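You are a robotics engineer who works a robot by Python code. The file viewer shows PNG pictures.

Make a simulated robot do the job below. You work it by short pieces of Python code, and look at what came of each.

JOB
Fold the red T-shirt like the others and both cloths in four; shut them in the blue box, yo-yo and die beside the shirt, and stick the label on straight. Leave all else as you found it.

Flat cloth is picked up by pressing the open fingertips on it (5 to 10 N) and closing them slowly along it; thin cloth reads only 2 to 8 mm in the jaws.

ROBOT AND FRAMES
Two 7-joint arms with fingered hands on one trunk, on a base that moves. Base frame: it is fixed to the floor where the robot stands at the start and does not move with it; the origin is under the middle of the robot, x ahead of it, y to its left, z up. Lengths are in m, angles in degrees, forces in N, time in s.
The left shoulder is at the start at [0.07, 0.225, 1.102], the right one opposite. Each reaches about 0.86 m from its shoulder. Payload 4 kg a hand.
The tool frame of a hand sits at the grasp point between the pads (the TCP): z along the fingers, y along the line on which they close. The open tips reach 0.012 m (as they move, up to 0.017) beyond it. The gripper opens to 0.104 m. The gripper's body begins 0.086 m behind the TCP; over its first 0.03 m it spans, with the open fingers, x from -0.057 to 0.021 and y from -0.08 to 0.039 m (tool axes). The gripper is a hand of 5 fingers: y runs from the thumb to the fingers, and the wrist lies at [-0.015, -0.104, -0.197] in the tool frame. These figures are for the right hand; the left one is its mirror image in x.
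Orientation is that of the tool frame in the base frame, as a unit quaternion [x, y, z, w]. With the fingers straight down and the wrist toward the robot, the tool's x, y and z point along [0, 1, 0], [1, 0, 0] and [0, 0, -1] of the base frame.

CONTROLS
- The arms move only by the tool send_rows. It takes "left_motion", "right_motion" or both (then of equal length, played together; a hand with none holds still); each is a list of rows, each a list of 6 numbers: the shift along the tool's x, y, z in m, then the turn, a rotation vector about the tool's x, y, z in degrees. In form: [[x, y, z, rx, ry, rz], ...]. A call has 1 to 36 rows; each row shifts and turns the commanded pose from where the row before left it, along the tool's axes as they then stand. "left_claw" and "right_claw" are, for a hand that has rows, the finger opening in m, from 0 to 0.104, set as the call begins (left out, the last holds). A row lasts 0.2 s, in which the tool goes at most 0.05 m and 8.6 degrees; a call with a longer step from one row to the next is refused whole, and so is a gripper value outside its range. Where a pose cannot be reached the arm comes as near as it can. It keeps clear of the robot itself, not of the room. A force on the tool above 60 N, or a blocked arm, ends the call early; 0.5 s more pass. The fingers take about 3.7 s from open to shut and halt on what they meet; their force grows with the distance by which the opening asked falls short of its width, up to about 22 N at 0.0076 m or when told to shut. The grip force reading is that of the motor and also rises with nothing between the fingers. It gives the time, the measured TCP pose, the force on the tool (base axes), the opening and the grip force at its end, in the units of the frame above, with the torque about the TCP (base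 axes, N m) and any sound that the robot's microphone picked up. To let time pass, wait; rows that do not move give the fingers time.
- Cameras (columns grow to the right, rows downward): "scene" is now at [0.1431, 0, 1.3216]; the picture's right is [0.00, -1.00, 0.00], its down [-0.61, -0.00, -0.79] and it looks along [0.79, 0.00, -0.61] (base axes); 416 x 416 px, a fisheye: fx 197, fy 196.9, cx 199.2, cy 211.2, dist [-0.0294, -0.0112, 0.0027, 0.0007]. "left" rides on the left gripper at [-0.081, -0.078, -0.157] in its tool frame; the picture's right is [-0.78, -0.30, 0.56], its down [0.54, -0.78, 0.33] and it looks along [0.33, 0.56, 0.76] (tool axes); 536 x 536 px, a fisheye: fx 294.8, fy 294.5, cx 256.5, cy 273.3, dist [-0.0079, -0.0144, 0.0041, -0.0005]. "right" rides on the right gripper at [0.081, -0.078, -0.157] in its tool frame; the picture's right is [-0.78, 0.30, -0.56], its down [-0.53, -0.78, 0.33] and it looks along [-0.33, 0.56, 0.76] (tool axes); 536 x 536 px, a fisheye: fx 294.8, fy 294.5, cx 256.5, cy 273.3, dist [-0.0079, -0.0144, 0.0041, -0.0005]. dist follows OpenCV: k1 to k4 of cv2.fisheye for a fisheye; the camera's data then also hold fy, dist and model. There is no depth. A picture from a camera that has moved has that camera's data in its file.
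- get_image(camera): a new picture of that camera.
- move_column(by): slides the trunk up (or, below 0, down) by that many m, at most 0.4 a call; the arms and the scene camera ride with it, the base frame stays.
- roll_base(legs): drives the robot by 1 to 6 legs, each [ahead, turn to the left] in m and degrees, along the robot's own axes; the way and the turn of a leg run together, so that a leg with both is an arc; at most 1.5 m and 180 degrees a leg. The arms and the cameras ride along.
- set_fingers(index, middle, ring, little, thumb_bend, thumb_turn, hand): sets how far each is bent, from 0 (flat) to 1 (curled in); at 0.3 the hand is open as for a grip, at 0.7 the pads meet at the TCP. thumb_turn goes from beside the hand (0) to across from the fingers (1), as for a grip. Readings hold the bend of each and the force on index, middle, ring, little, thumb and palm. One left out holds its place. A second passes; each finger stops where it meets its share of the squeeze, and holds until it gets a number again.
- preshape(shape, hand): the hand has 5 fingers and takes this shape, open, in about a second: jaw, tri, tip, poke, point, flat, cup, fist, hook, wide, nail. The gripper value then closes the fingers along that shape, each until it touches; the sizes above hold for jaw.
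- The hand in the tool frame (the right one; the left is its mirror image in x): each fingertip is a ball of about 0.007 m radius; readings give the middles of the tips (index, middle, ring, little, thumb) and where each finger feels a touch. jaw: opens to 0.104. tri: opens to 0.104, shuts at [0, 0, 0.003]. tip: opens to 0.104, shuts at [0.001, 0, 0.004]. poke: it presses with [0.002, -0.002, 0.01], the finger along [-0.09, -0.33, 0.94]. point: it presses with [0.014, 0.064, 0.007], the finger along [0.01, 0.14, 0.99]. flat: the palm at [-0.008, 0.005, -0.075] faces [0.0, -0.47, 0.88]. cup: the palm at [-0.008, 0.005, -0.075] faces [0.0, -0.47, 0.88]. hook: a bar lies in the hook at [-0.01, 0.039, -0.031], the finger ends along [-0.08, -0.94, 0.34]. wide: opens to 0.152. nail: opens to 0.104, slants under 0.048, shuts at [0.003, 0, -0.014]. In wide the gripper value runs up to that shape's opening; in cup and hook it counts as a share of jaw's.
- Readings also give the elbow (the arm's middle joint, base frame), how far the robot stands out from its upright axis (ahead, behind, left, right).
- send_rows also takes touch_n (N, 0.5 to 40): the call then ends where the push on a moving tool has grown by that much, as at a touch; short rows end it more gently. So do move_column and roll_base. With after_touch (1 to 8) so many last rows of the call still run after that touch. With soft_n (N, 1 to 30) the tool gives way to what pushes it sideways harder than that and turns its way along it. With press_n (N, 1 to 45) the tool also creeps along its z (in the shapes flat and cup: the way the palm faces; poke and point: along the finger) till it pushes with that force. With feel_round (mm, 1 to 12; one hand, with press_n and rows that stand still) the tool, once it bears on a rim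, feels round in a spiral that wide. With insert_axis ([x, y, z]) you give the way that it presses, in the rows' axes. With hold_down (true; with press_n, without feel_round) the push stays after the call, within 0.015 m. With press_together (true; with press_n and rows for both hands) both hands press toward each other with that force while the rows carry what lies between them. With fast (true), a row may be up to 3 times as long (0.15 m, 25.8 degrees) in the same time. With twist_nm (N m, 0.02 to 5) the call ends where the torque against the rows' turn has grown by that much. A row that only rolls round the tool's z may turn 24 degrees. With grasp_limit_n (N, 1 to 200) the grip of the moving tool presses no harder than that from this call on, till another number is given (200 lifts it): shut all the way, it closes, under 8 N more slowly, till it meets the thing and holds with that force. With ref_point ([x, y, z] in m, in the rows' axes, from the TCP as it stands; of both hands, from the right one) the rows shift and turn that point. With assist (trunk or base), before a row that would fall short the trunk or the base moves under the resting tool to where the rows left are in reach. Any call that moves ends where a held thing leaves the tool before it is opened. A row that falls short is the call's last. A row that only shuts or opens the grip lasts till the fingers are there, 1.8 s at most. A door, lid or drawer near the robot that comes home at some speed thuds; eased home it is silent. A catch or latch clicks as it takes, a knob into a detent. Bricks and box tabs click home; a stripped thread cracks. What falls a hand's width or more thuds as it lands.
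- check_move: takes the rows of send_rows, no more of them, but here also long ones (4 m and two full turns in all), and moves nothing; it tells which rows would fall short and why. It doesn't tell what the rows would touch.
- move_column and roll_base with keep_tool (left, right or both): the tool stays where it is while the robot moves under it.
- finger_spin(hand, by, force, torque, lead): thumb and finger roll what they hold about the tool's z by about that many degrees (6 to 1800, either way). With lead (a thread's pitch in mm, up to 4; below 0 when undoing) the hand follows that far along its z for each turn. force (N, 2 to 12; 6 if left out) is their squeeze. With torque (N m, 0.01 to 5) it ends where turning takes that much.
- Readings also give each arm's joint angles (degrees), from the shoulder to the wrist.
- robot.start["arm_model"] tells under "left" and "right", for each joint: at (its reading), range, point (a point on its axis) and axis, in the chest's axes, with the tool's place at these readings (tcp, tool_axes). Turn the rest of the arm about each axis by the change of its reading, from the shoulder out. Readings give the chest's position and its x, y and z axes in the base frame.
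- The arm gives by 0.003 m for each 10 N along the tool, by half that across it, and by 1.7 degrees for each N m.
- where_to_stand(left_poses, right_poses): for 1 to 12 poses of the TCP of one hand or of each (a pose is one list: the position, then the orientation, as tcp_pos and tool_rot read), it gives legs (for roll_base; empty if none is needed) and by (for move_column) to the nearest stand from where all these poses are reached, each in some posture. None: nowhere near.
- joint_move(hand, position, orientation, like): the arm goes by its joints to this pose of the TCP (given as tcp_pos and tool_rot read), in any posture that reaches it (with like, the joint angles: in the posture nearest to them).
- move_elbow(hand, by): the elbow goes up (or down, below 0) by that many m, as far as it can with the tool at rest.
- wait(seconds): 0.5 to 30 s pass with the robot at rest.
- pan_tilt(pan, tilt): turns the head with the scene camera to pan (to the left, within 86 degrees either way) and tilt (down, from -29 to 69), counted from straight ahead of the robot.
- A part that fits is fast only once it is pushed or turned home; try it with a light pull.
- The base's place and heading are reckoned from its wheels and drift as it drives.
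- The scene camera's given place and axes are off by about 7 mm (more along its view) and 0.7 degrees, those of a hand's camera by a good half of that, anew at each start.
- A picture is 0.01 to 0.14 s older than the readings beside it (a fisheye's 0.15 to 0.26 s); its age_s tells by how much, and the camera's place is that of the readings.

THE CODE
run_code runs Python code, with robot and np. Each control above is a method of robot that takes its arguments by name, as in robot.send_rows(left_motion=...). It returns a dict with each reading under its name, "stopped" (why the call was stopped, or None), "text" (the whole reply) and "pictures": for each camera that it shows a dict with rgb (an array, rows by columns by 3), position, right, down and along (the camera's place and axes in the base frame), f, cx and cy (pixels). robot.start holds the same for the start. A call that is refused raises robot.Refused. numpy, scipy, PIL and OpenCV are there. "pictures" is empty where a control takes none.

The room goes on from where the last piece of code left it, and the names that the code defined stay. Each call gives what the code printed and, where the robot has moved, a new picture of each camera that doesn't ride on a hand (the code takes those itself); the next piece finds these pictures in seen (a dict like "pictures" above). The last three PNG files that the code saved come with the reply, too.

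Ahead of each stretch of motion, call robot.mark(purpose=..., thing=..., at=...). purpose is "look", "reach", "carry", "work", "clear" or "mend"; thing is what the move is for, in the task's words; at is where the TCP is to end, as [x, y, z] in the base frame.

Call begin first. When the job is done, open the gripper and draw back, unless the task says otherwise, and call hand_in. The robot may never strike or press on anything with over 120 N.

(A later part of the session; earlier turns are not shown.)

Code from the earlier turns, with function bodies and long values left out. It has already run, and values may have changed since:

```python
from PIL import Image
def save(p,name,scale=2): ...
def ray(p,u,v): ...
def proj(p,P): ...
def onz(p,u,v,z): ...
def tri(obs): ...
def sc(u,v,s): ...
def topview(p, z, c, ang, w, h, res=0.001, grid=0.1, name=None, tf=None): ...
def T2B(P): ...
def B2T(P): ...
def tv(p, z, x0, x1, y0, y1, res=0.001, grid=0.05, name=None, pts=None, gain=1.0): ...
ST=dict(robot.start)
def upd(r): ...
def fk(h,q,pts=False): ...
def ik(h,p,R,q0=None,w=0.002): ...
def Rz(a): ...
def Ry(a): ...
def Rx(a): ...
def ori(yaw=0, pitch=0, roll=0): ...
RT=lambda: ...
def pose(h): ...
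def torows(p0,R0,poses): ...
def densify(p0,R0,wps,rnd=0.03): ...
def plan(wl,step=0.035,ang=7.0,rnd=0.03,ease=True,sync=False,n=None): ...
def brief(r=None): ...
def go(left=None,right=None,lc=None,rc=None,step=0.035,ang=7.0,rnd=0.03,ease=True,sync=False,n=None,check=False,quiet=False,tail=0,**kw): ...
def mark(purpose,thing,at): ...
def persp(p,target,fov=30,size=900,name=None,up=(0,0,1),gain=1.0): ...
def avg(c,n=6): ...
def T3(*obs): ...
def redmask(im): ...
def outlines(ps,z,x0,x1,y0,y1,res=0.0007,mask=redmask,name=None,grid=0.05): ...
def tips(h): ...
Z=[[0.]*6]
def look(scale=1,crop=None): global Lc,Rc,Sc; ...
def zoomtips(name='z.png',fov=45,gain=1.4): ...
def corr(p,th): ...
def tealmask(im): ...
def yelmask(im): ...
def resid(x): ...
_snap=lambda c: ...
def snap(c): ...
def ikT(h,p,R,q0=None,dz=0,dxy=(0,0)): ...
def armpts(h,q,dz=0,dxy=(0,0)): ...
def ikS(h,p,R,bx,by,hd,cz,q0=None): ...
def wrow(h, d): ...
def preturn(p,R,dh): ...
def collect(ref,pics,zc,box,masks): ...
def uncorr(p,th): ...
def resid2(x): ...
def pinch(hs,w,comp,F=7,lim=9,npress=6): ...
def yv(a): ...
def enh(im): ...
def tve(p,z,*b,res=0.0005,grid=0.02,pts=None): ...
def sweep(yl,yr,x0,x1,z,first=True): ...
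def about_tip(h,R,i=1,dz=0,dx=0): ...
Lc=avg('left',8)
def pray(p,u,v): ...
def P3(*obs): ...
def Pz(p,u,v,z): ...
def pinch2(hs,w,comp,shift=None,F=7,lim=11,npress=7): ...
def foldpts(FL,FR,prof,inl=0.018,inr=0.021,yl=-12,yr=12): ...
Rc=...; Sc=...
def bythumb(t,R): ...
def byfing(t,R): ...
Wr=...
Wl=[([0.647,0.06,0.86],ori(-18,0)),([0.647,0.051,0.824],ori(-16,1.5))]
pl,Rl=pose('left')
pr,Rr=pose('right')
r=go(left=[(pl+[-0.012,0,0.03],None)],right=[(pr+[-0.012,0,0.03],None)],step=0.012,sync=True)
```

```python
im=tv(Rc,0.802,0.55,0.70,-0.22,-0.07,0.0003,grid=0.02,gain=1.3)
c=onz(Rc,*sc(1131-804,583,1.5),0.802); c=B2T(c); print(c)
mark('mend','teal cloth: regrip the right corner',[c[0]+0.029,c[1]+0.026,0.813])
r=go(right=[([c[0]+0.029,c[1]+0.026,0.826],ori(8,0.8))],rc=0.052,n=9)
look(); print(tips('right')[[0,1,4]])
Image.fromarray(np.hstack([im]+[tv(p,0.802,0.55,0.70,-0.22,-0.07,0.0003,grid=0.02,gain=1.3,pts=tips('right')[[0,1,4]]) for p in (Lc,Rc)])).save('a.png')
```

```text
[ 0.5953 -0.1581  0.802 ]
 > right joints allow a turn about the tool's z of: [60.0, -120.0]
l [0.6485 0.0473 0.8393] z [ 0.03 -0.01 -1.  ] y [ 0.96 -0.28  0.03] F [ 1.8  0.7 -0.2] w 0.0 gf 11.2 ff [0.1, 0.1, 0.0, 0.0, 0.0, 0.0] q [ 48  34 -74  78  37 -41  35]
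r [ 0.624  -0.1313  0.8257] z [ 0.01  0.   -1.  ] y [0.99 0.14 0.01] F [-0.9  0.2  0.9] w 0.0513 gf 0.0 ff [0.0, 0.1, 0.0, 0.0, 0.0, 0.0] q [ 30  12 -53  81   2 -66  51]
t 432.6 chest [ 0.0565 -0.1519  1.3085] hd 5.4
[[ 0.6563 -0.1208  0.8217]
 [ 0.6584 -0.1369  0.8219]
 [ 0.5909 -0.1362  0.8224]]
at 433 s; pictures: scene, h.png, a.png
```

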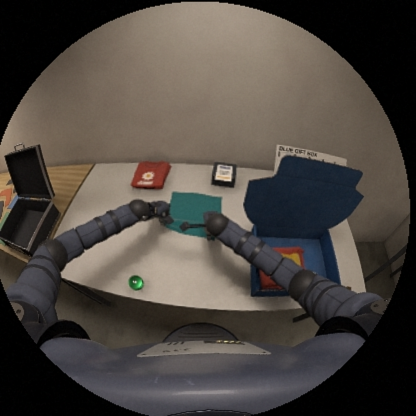

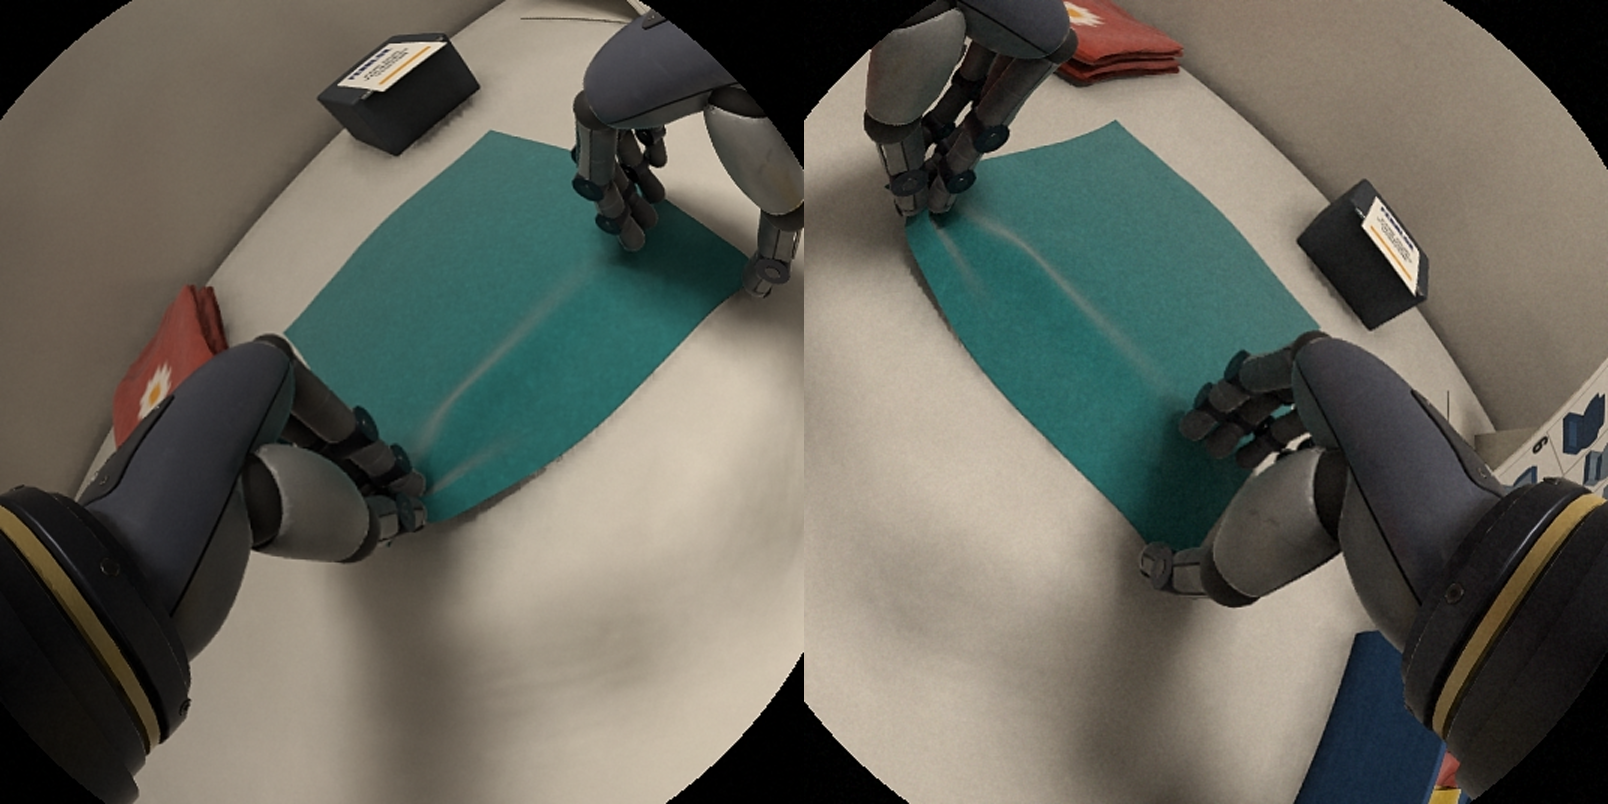

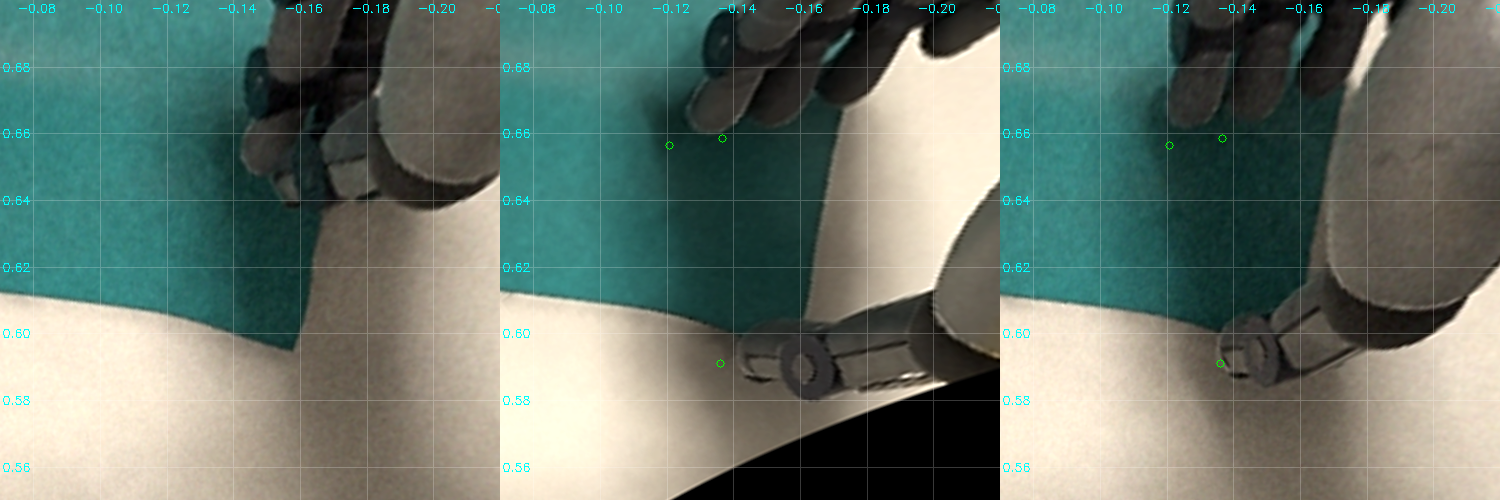

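```python
r=upd(robot.send_rows(right_motion=[wrow('right',[0.006,-0.005,-0.007])]+Z*6,right_claw=0.046,press_n=8))
print(pose('right')[0],ST['right_contact_force'],tips('right')[[0,1,4]])
n=8
r=upd(robot.send_rows(right_motion=[wrow('right',np.array([0.007,0.001,0])/n)]*n+Z*4,right_claw=0,press_n=8,grasp_limit_n=11)); brief(r)
print(np.array(ST['right_fingertips'])[[0,1,4]].tolist())
look(); zoomtips()
```

```text
[ 0.6321 -0.1355  0.8127] [0.7, 0.9, 8.4] [[ 0.661  -0.1246  0.8094]
 [ 0.6629 -0.1421  0.8093]
 [ 0.6029 -0.1399  0.8091]]
 > left_mean force: [0.58, 0.73, -0.14]
 > right_mean force: [-1.97, -0.74, 8.46]
 > right joints allow a turn about the tool's z of: [60.0, -100.0]
l [0.6477 0.0474 0.8399] z [ 0.03 -0.01 -1.  ] y [ 0.96 -0.28  0.03] F [ 1.   0.2 -0.1] w 0.0 gf 11.2 ff [0.0, 0.1, 0.1, 0.0, 0.0, 0.0] q [ 48  34 -74  78  37 -41  35]
r [ 0.6371 -0.1348  0.8125] z [ 0.01  0.   -1.  ] y [0.99 0.13 0.01] F [-2.   0.8  8.4] w 0.0 gf 10.7 ff [0.1, 0.0, 0.0, 0.1, 0.0, 0.1] q [ 31  11 -53  76   2 -62  51]
t 439.0 chest [ 0.0553 -0.1519  1.3085] hd 5.4
[[0.0061, 0.0014, 0.0046], [-0.0103, -0.0007, 0.0043], [-0.0002, -0.012, 0.0035]]
at 439 s; pictures: scene, h.png, z.png
```

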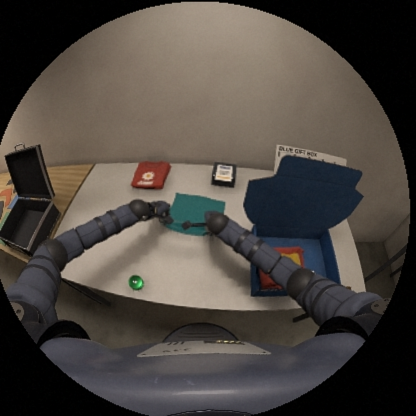

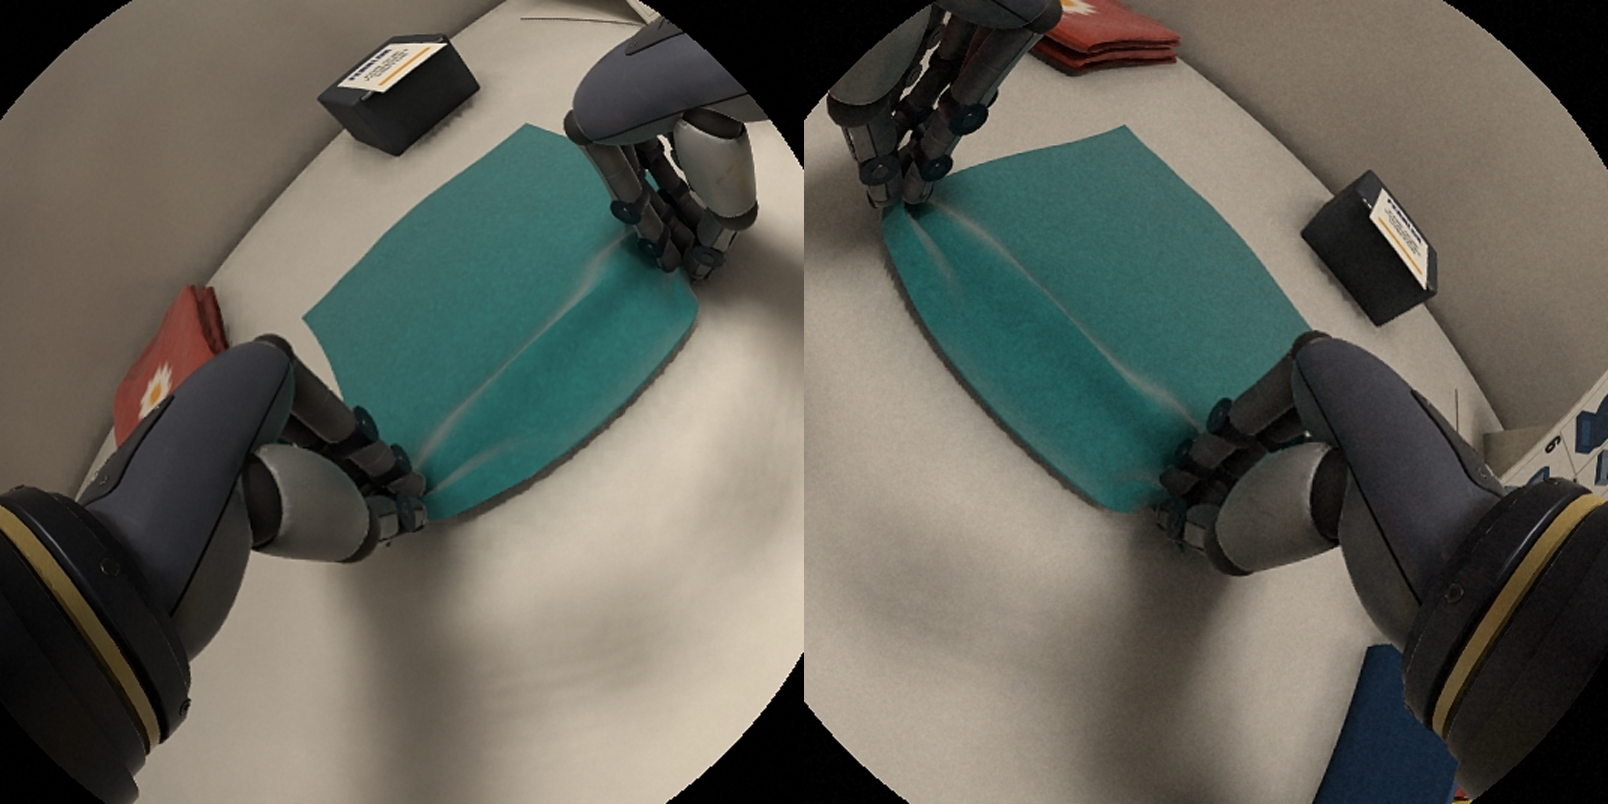

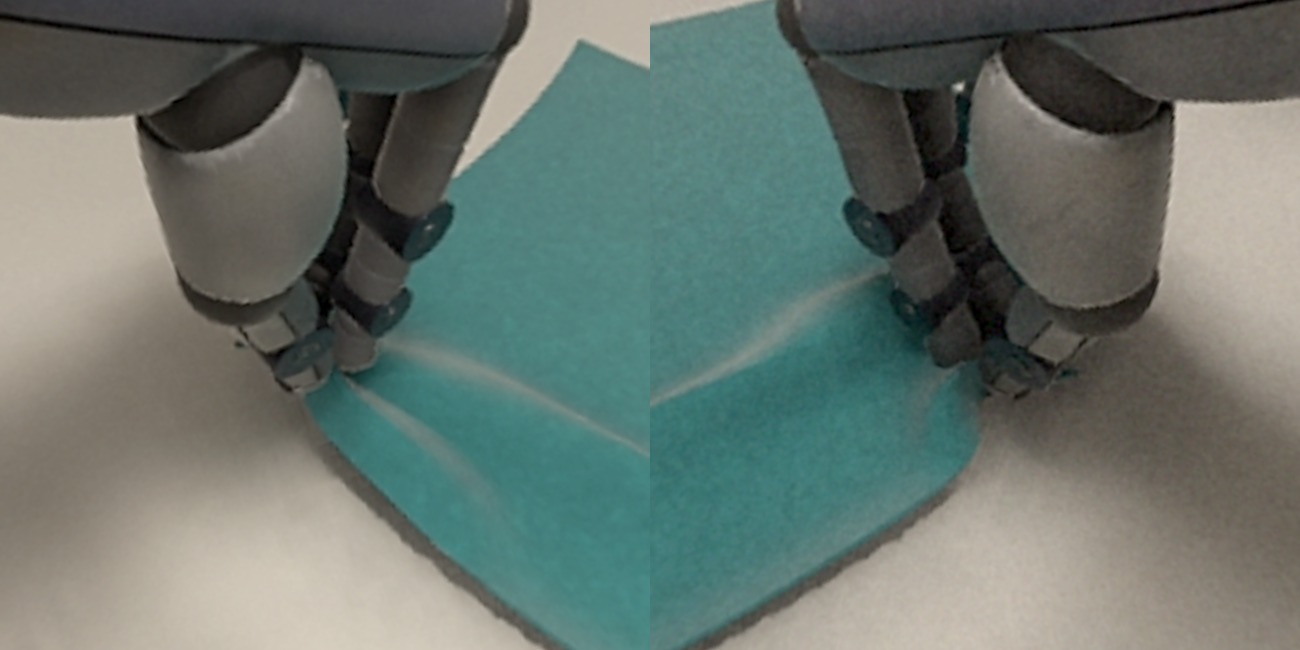

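```python
P=[(0.625,0.855,2),(0.52,0.885,2),(0.43,0.918,0)]
Wl=[([x,0.052,z],ori(-13,pt)) for x,z,pt in P]
Wr=[([x,-0.145,z],ori(12,pt)) for x,z,pt in P]
r=go(left=Wl,right=Wr,check=True)
if 'every row' in r['text']:
    mark('work','teal cloth: first fold',[0.43,-0.045,0.918])
    r=go(left=Wl,right=Wr,step=0.02,rnd=0.02,sync=True)
    look()
    bx=(0.36,0.66,-0.20,0.12)
    Image.fromarray(np.hstack([tv(p,0.802,*bx,0.00055,gain=1.2,grid=0.02) for p in (Lc,Sc,Rc)])).save('a.png')
```

```text
10 rows: every row is in reach
left fingertips at the last pose, as now bent (base frame): [[0.279, 0.334, 0.913], [0.269, 0.347, 0.912], [0.259, 0.361, 0.918], [0.253, 0.375, 0.93], [0.265, 0.333, 0.913]]
right fingertips at the last pose, as now bent (base frame): [[0.408, 0.198, 0.911], [0.421, 0.187, 0.911], [0.434, 0.177, 0.915], [0.449, 0.171, 0.927], [0.405, 0.183, 0.912]]
 > left joints allow a turn about the tool's z of: [240.0, -60.0]
 > right joints allow a turn about the tool's z of: [50.0, -270.0]
l [0.4302 0.0515 0.9174] z [ 0.  0. -1.] y [ 0.97 -0.22 -0.  ] F [ 1.6 -1.   0.9] w 0.0 gf 11.0 ff [0.1, 0.1, 0.1, 0.1, 0.0, 0.0] q [ 32  59 -70 132  17 -64  60]
r [ 0.4308 -0.1462  0.9147] z [-0.01 -0.01 -1.  ] y [ 0.98  0.21 -0.01] F [-0.5  1.7 -0.1] w 0.0 gf 10.9 ff [0.0, 0.0, 0.0, 0.1, 0.1, 0.1] q [ 15  21 -60 126  -6 -94  55]
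t 442.5 chest [ 0.0568 -0.1521  1.3083] hd 5.4
at 443 s; pictures: scene, h.png, a.png
```

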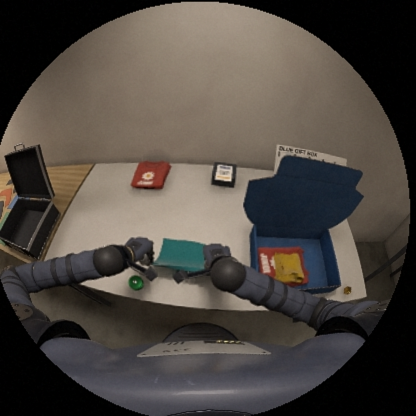

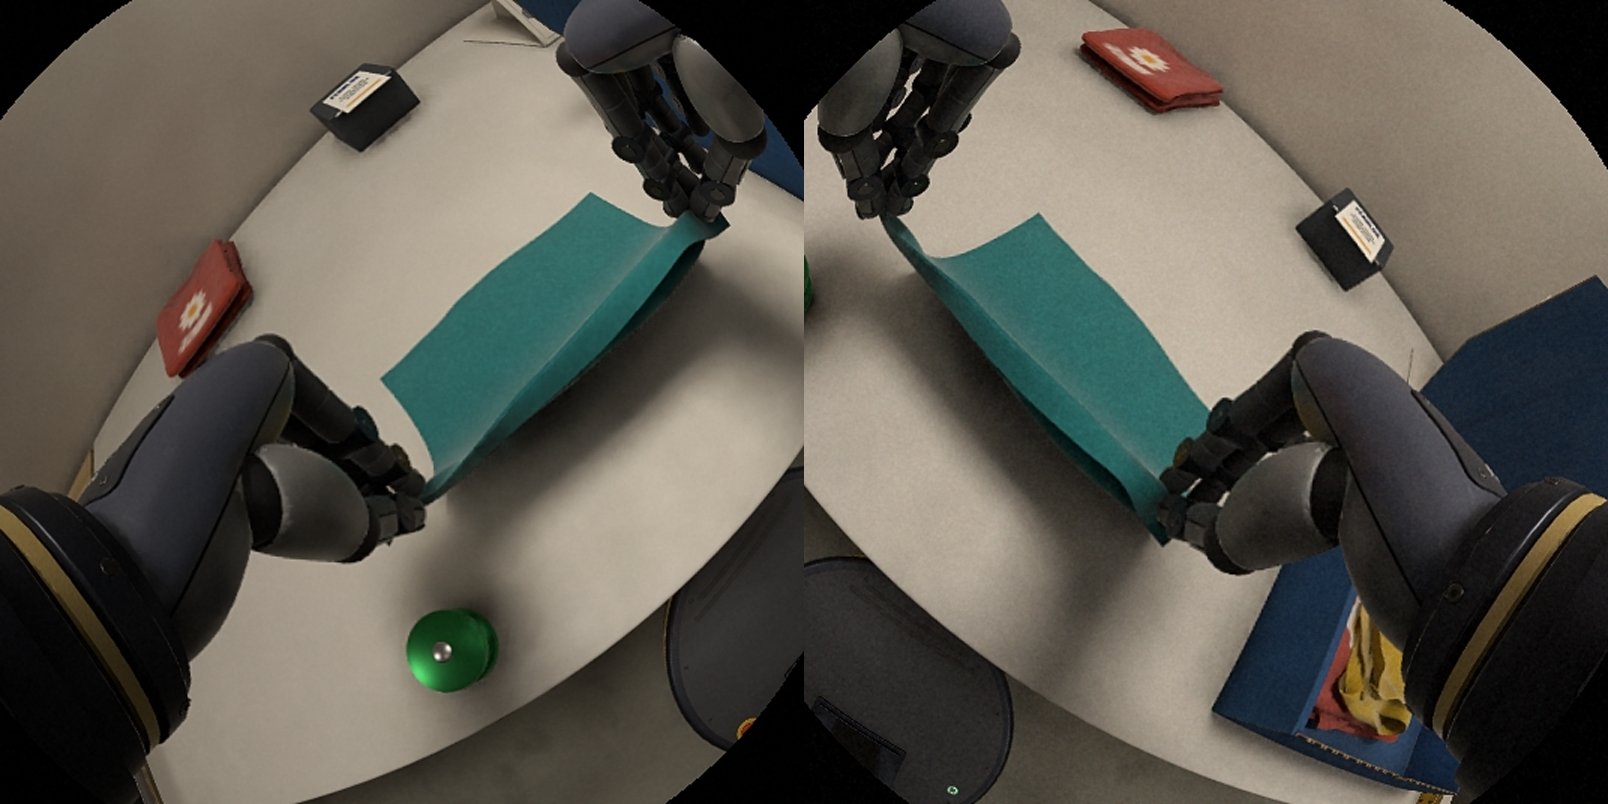

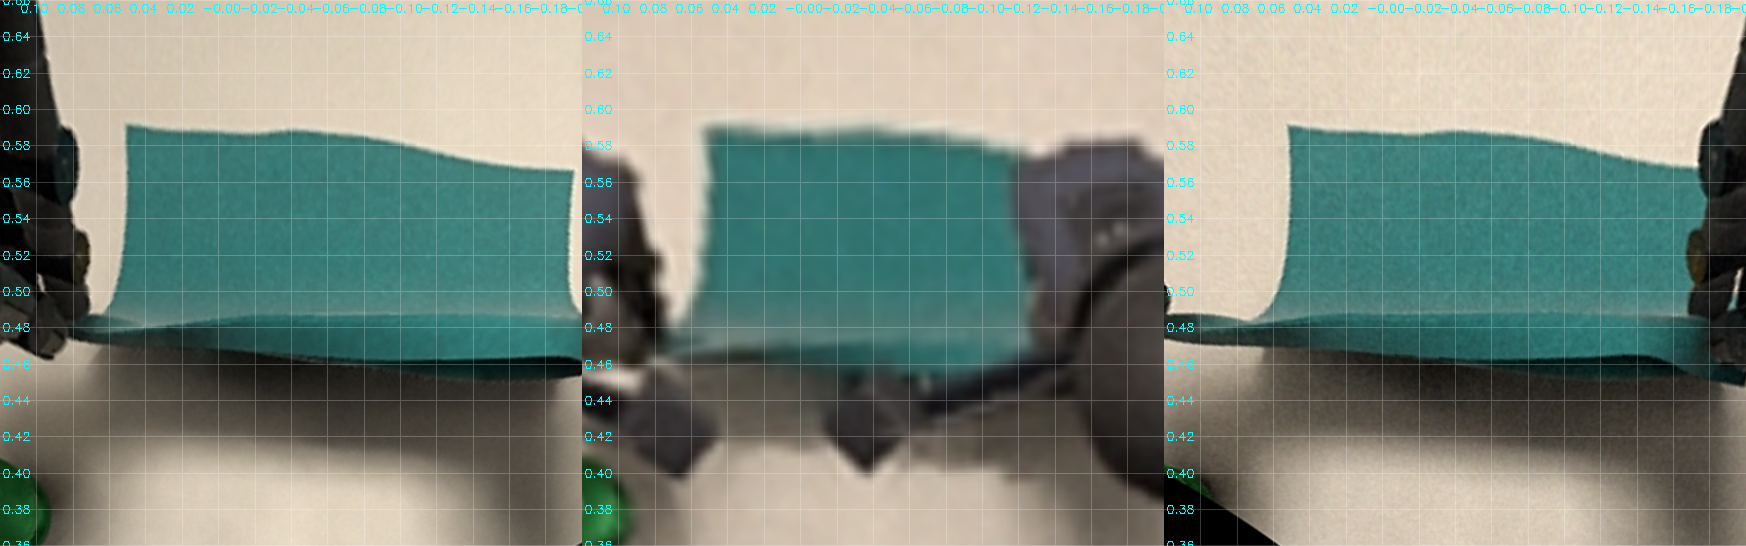

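```python
La=avg('left',4); Ra=avg('right',4)
pl=pose('left')[0]; pr=pose('right')[0]
Image.fromarray(np.vstack([np.hstack([persp(La,pl+[0,0,-0.02],30,600,gain=1.7)['rgb'],persp(Ra,pl+[0,0,-0.02],24,600,gain=1.7)['rgb']]),np.hstack([persp(La,pr+[0,0,-0.02],24,600,gain=1.7)['rgb'],persp(Ra,pr+[0,0,-0.02],30,600,gain=1.7)['rgb']])])).save('z.png')
for h in('left','right'): print(np.array(ST[h+'_fingertips'])[[0,1,4]].tolist())
```

```text
[[-0.0053, 0.0029, 0.0042], [0.0106, 0.0006, 0.0053], [0.0011, -0.0092, 0.0037]]
[[0.0061, 0.0014, 0.0046], [-0.011, 0.001, 0.0035], [0.0013, -0.0111, 0.0032]]
at 443 s; pictures: z.png
```

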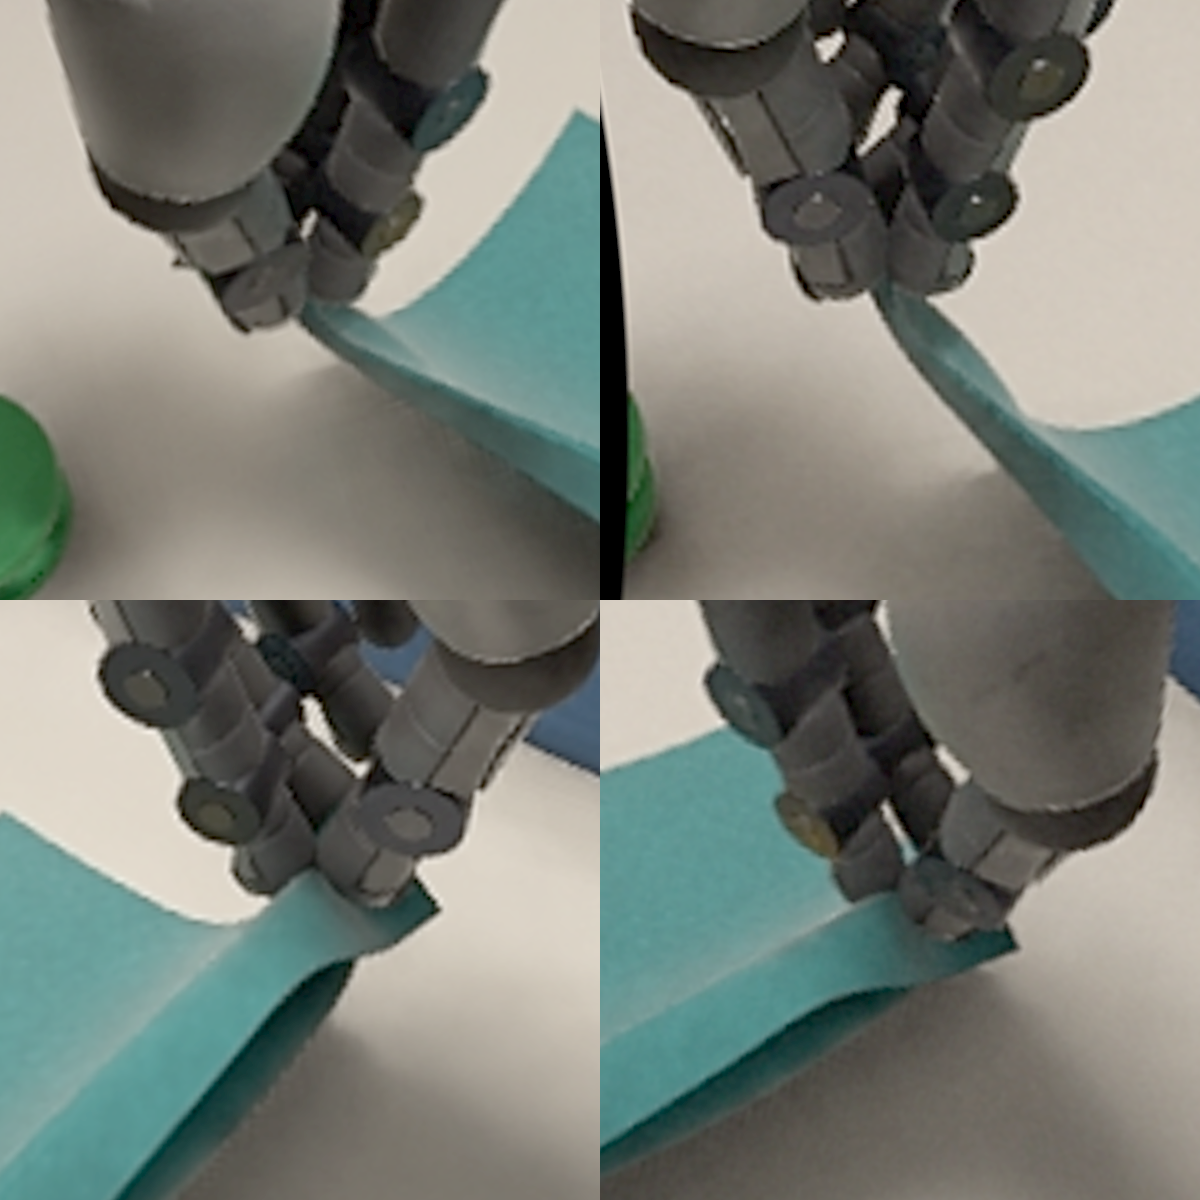

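```python
FL=(0.591,0.050);FR=(0.566,-0.195)
pL=[(-0.14,0.898,-2),(-0.09,0.895,-15),(-0.05,0.871,-27),(-0.025,0.832,-35)]
pR=[(-0.135,0.884,-2),(-0.095,0.882,-15),(-0.06,0.861,-27),(-0.038,0.832,-35)]
Wl,_,nF,eF=foldpts(FL,FR,pL,inl=0.016,inr=0.034,yl=-9,yr=12); _,Wr,_,_=foldpts(FL,FR,pR,inl=0.016,inr=0.034,yl=-9,yr=12)
print([np.round(w[0],3) for w in Wl],[np.round(w[0],3) for w in Wr])
r=go(left=Wl,right=Wr,check=True)
if 'every row' in r['text']:
    r=go(left=Wl,right=Wr,step=0.014,ang=5,rnd=0.02,sync=True)
    look()
    bx=(0.40,0.64,-0.22,0.10)
    Image.fromarray(np.hstack([tv(p,0.804,*bx,0.00055,gain=1.3,grid=0.02) for p in (Lc,Sc,Rc)])).save('a.png')
```

```text
[array([0.45 , 0.048, 0.898]), array([0.5  , 0.043, 0.895]), array([0.54 , 0.039, 0.871]), array([0.565, 0.037, 0.832])] [array([ 0.435, -0.147,  0.884]), array([ 0.475, -0.152,  0.882]), array([ 0.51 , -0.155,  0.861]), array([ 0.532, -0.157,  0.832])]
8 rows: every row is in reach
left fingertips at the last pose, as now bent (base frame): [[0.383, 0.415, 0.827], [0.374, 0.427, 0.827], [0.367, 0.443, 0.832], [0.367, 0.461, 0.84], [0.372, 0.415, 0.834]]
right fingertips at the last pose, as now bent (base frame): [[0.486, 0.26, 0.828], [0.499, 0.248, 0.829], [0.513, 0.238, 0.833], [0.53, 0.236, 0.841], [0.484, 0.249, 0.836]]
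 > left joints allow a turn about the tool's z of: [60.0, -90.0]
 > right joints allow a turn about the tool's z of: [80.0, -90.0]
l [0.5642 0.0369 0.8323] z [-0.56  0.15 -0.82] y [ 0.79 -0.21 -0.57] F [-0.3 -0.6  1.7] w 0.0 gf 11.0 ff [0.0, 0.0, 0.1, 0.0, 0.0, 0.0] q [ 54  23 -75  68  59 -76  24]
r [ 0.5317 -0.1566  0.8327] z [-0.57 -0.06 -0.82] y [ 0.82  0.09 -0.57] F [ 0.3  1.6 -1.6] w 0.0 gf 10.0 ff [0.1, 0.0, 0.1, 0.0, 0.0, 0.1] q [ 34  10 -47  78  29 -93  41]
t 446.2 chest [ 0.0565 -0.152   1.309 ] hd 5.4
at 446 s; pictures: scene, h.png, a.png
```

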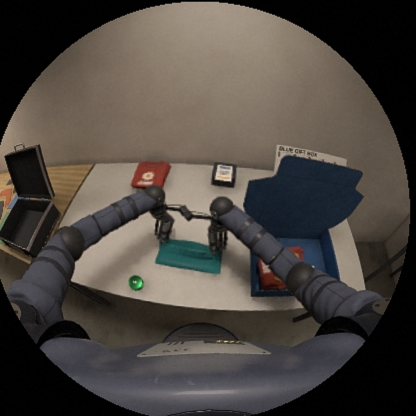

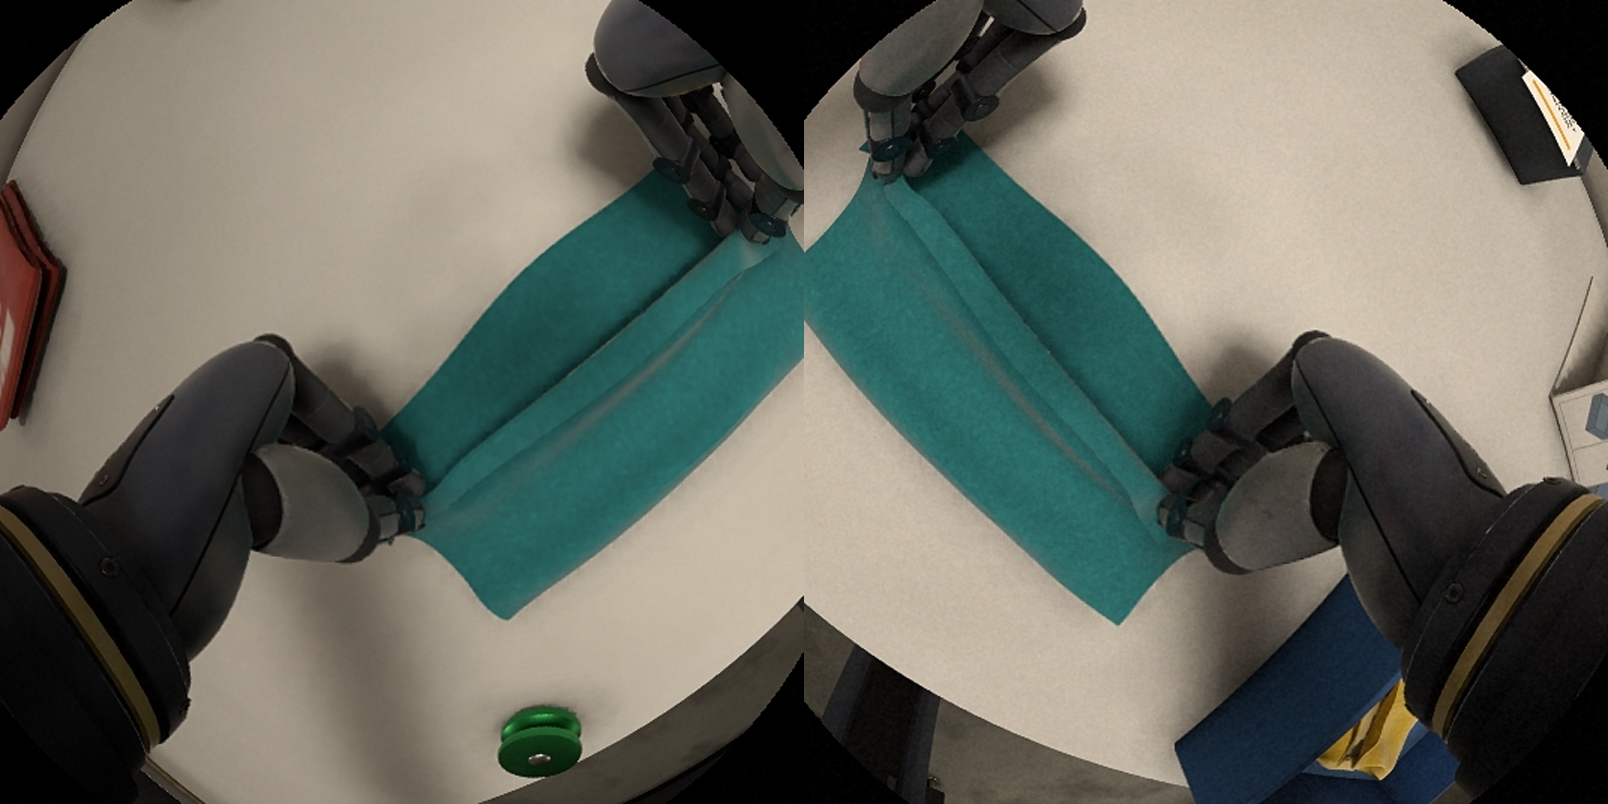

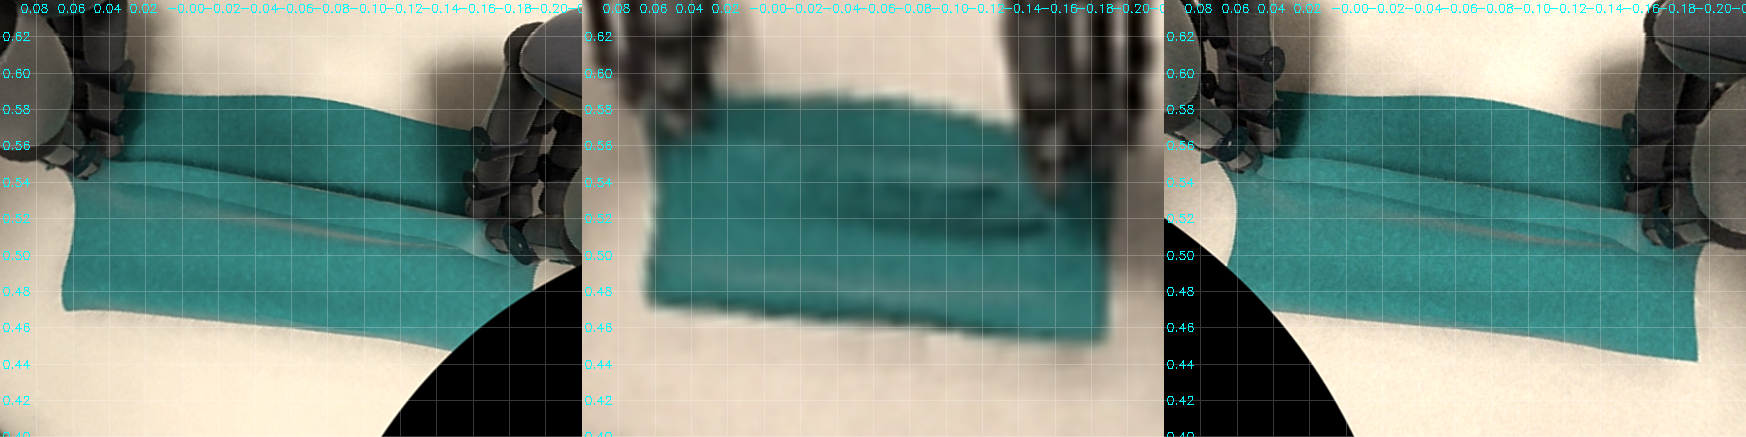

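```python
n3=np.r_[nF,0]; hd=np.degrees(np.arctan2(nF[1],nF[0])); w=0.034
tfw=np.array([0,-0.008-w/2,0.003]); W={};W2={}
for h,y in(('left',-9),('right',12)):
    th=tips(h)[4]; R2=ori(hd+y,4); t2=np.array([th[0],th[1],0.818])-0.006*n3
    W[h]=[(t2-R2@tfw,R2)]
    W2[h]=[(t2+0.025*n3+[0,0,-0.002]-R2@tfw,R2),(t2+0.056*n3+[0,0,-0.001]-R2@tfw,R2),(t2+0.066*n3+[0,0,0.035]-R2@tfw,R2)]
    print(h,th,np.round(W[h][0][0],3),np.round(W2[h][-1][0],3))
mark('clear','teal cloth',W2['right'][-1][0])
r=go(left=W['left'],right=W['right'],lc=w,rc=w,n=8)
look(); zoomtips('b.png')
r=go(left=W2['left'],right=W2['right'],step=0.011,rnd=0.01,sync=True)
look()
Image.fromarray(np.hstack([tv(p,0.804,*bx,0.00055,gain=1.3,grid=0.02) for p in (Lc,Sc,Rc)])).save('a.png')
```

```text
left [0.5551 0.0405 0.8346] [0.573 0.035 0.823] [0.639 0.028 0.858]
right [ 0.5207 -0.1565  0.8364] [ 0.539 -0.153  0.823] [ 0.605 -0.16   0.858]
 > left joints allow a turn about the tool's z of: [30.0, -180.0]
 > right joints allow a turn about the tool's z of: [60.0, -230.0]
l [0.5732 0.0343 0.8226] z [ 0.07 -0.02 -1.  ] y [ 0.96 -0.26  0.07] F [ 0.6 -0.1  0.4] w 0.0336 gf 0.1 ff [0.1, 0.1, 0.0, 0.0, 0.0, 0.0] q [ 36  39 -70  94  18 -44  48]
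r [ 0.5392 -0.1528  0.8225] z [ 0.07  0.   -1.  ] y [0.99 0.11 0.07] F [ 0.  -0.1 -0.1] w 0.0345 gf 0.1 ff [0.0, 0.0, 0.0, 0.0, 0.0, 0.1] q [ 18  19 -56  99  -9 -71  60]
t 448.3 chest [ 0.0568 -0.152   1.309 ] hd 5.4
 > left joints allow a turn about the tool's z of: [30.0, -140.0]
 > right joints allow a turn about the tool's z of: [70.0, -170.0]
l [0.6387 0.0283 0.8579] z [ 0.07 -0.02 -1.  ] y [ 0.96 -0.26  0.07] F [ 0.5 -0.2 -1.7] w 0.0336 gf 0.0 ff [0.0, 0.0, 0.0, 0.0, 0.0, 0.0] q [ 46  34 -71  85  29 -45  41]
r [ 0.6056 -0.1608  0.858 ] z [ 0.07  0.01 -1.  ] y [0.99 0.11 0.07] F [-1.   0.3 -0.6] w 0.0345 gf 0.1 ff [0.1, 0.0, 0.0, 0.0, 0.1, 0.0] q [ 27  18 -52  94   0 -70  54]
t 450.9 chest [ 0.0566 -0.1518  1.309 ] hd 5.4
at 451 s; pictures: scene, b.png, h.png, a.png
```

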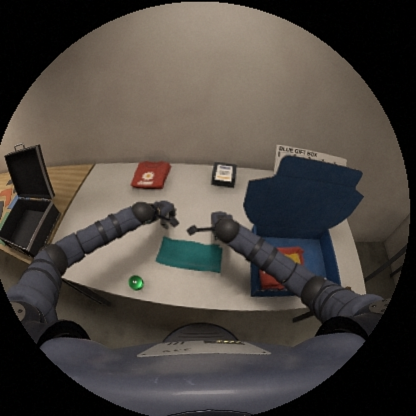

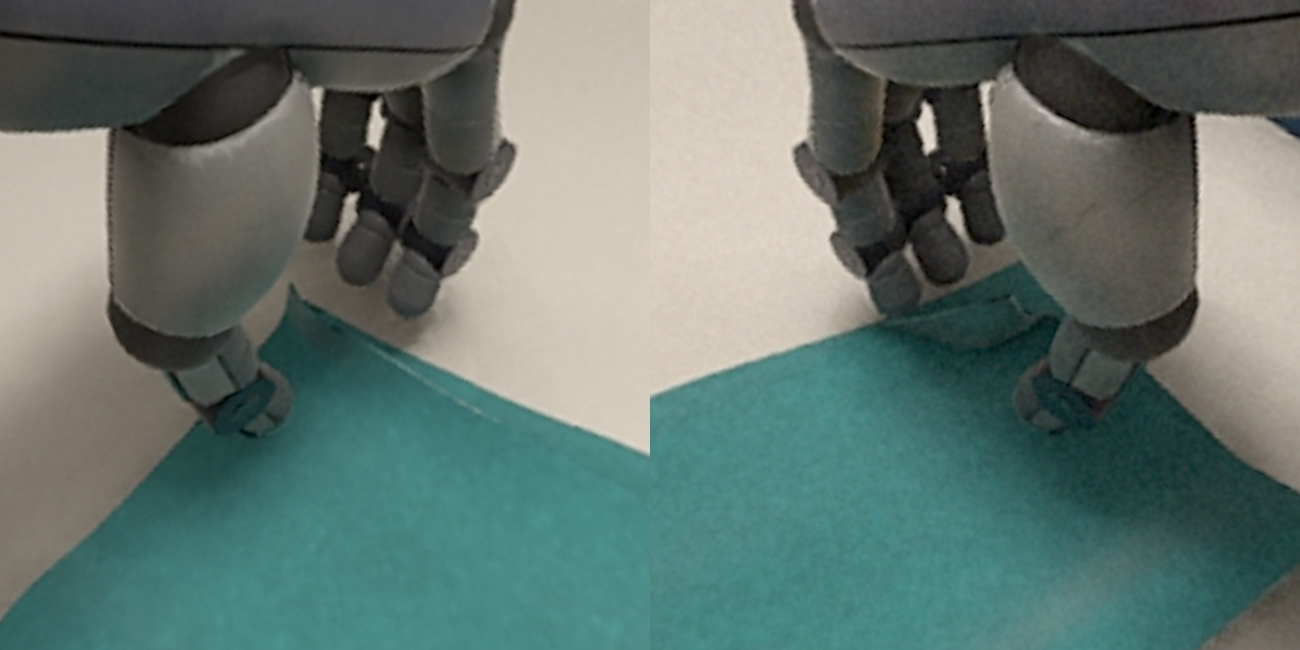

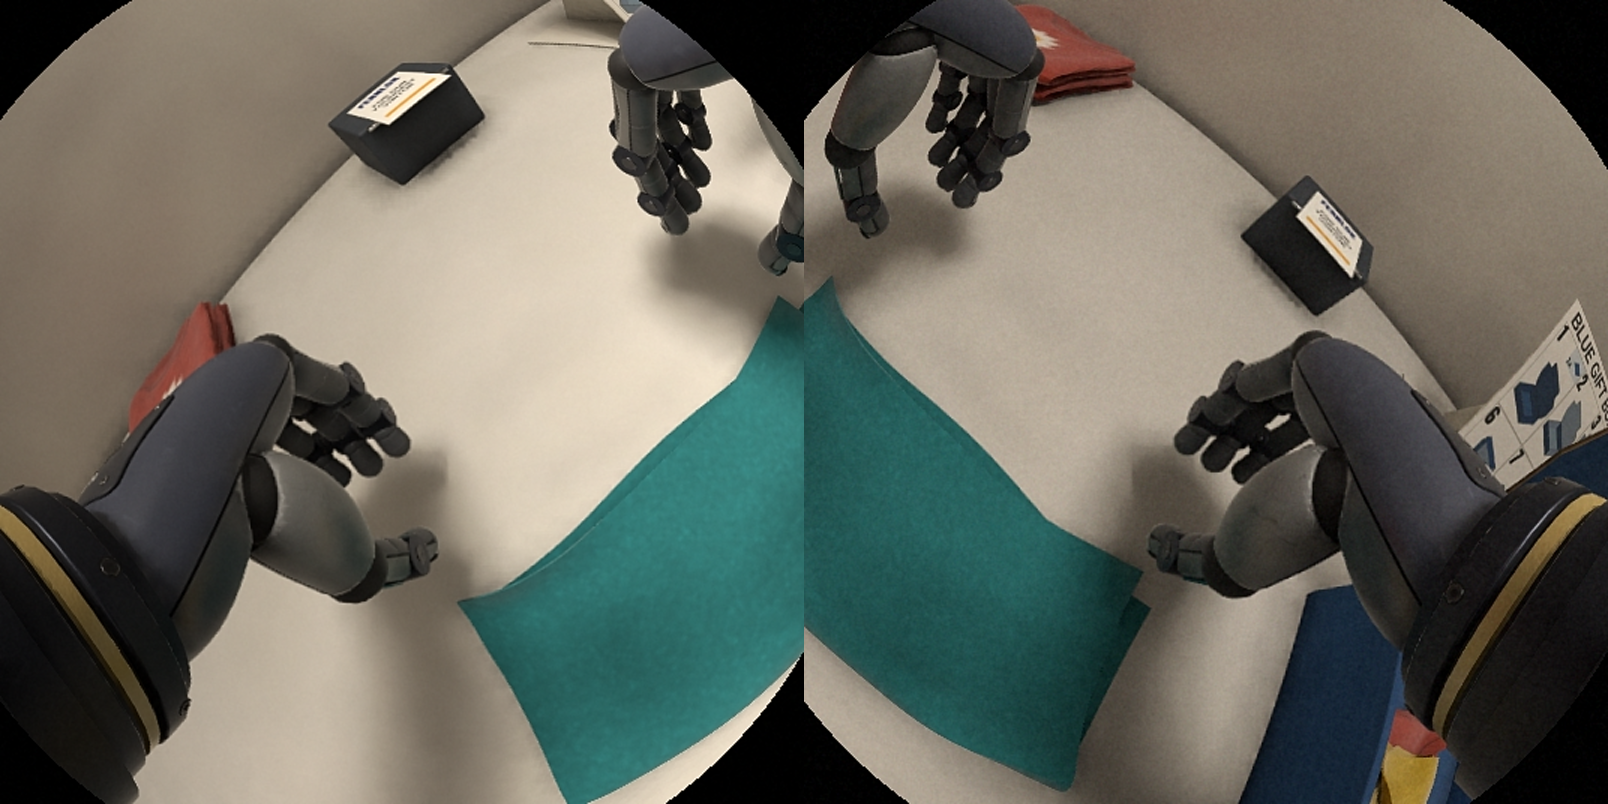

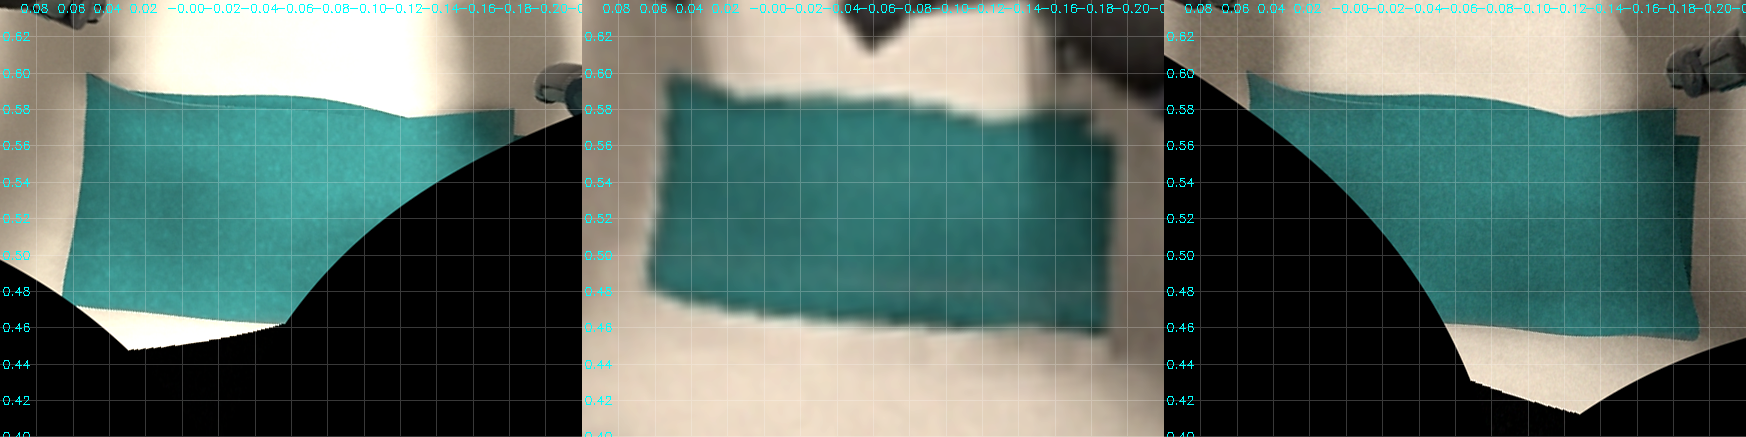

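```python
Rp=ori(87,1.5)
Wr=[([0.565,-0.158,0.868],ori(35,2)),([0.52,-0.16,0.858],ori(78,1.5)),([0.514,-0.161,0.826],Rp)]
Wl=[([0.65,0.09,0.885],ori(-35,-5))]
r=go(left=Wl,right=Wr,check=True)
if 'every row' in r['text']:
    mark('reach','teal cloth: end of the strip',[0.514,-0.161,0.813])
    r=go(left=Wl,right=Wr,step=0.025,rnd=0.02,rc=0.05)
    print(tips('right')[[0,1,4]])
    look(); 
    bx2=(0.43,0.59,-0.24,-0.08)
    Image.fromarray(np.hstack([tve(Rc,0.803,*bx2,res=0.00025,pts=tips('right')[[0,1,4]]),persp(Rc,[0.515,-0.17,0.81],50,640,gain=1.6)['rgb'][:640]])).save('a.png')
```

```text
14 rows: every row is in reach
left fingertips at the last pose, as now bent (base frame): [[0.43, 0.514, 0.879], [0.427, 0.531, 0.879], [0.426, 0.548, 0.883], [0.427, 0.563, 0.895], [0.381, 0.513, 0.884]]
right fingertips at the last pose, as now bent (base frame): [[0.46, 0.255, 0.823], [0.473, 0.267, 0.823], [0.485, 0.277, 0.827], [0.495, 0.289, 0.839], [0.497, 0.222, 0.822]]
 > left joints allow a turn about the tool's z of: [60.0, -140.0]
 > right joints allow a turn about the tool's z of: [150.0, -150.0]
l [0.6509 0.0896 0.8848] z [-0.07  0.05 -1.  ] y [ 0.81 -0.58 -0.09] F [ 0.4 -1.4  0.1] w 0.0336 gf 0.1 ff [0.0, 0.0, 0.1, 0.0, 0.2, 0.0] q [ 58  38 -77  74  72 -44  -7]
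r [ 0.5131 -0.1601  0.8255] z [ 0.    0.03 -1.  ] y [0.05 1.   0.03] F [-1.4 -0.2  0.6] w 0.0496 gf 0.2 ff [0.1, 0.0, 0.0, 0.0, 0.0, 0.1] q [ 43  34 -75  89  76 -44 -40]
t 454.2 chest [ 0.0565 -0.1519  1.3092] hd 5.4
[[ 0.509  -0.1273  0.8226]
 [ 0.5262 -0.1282  0.823 ]
 [ 0.5112 -0.1935  0.821 ]]
at 454 s; pictures: scene, h.png, a.png
```

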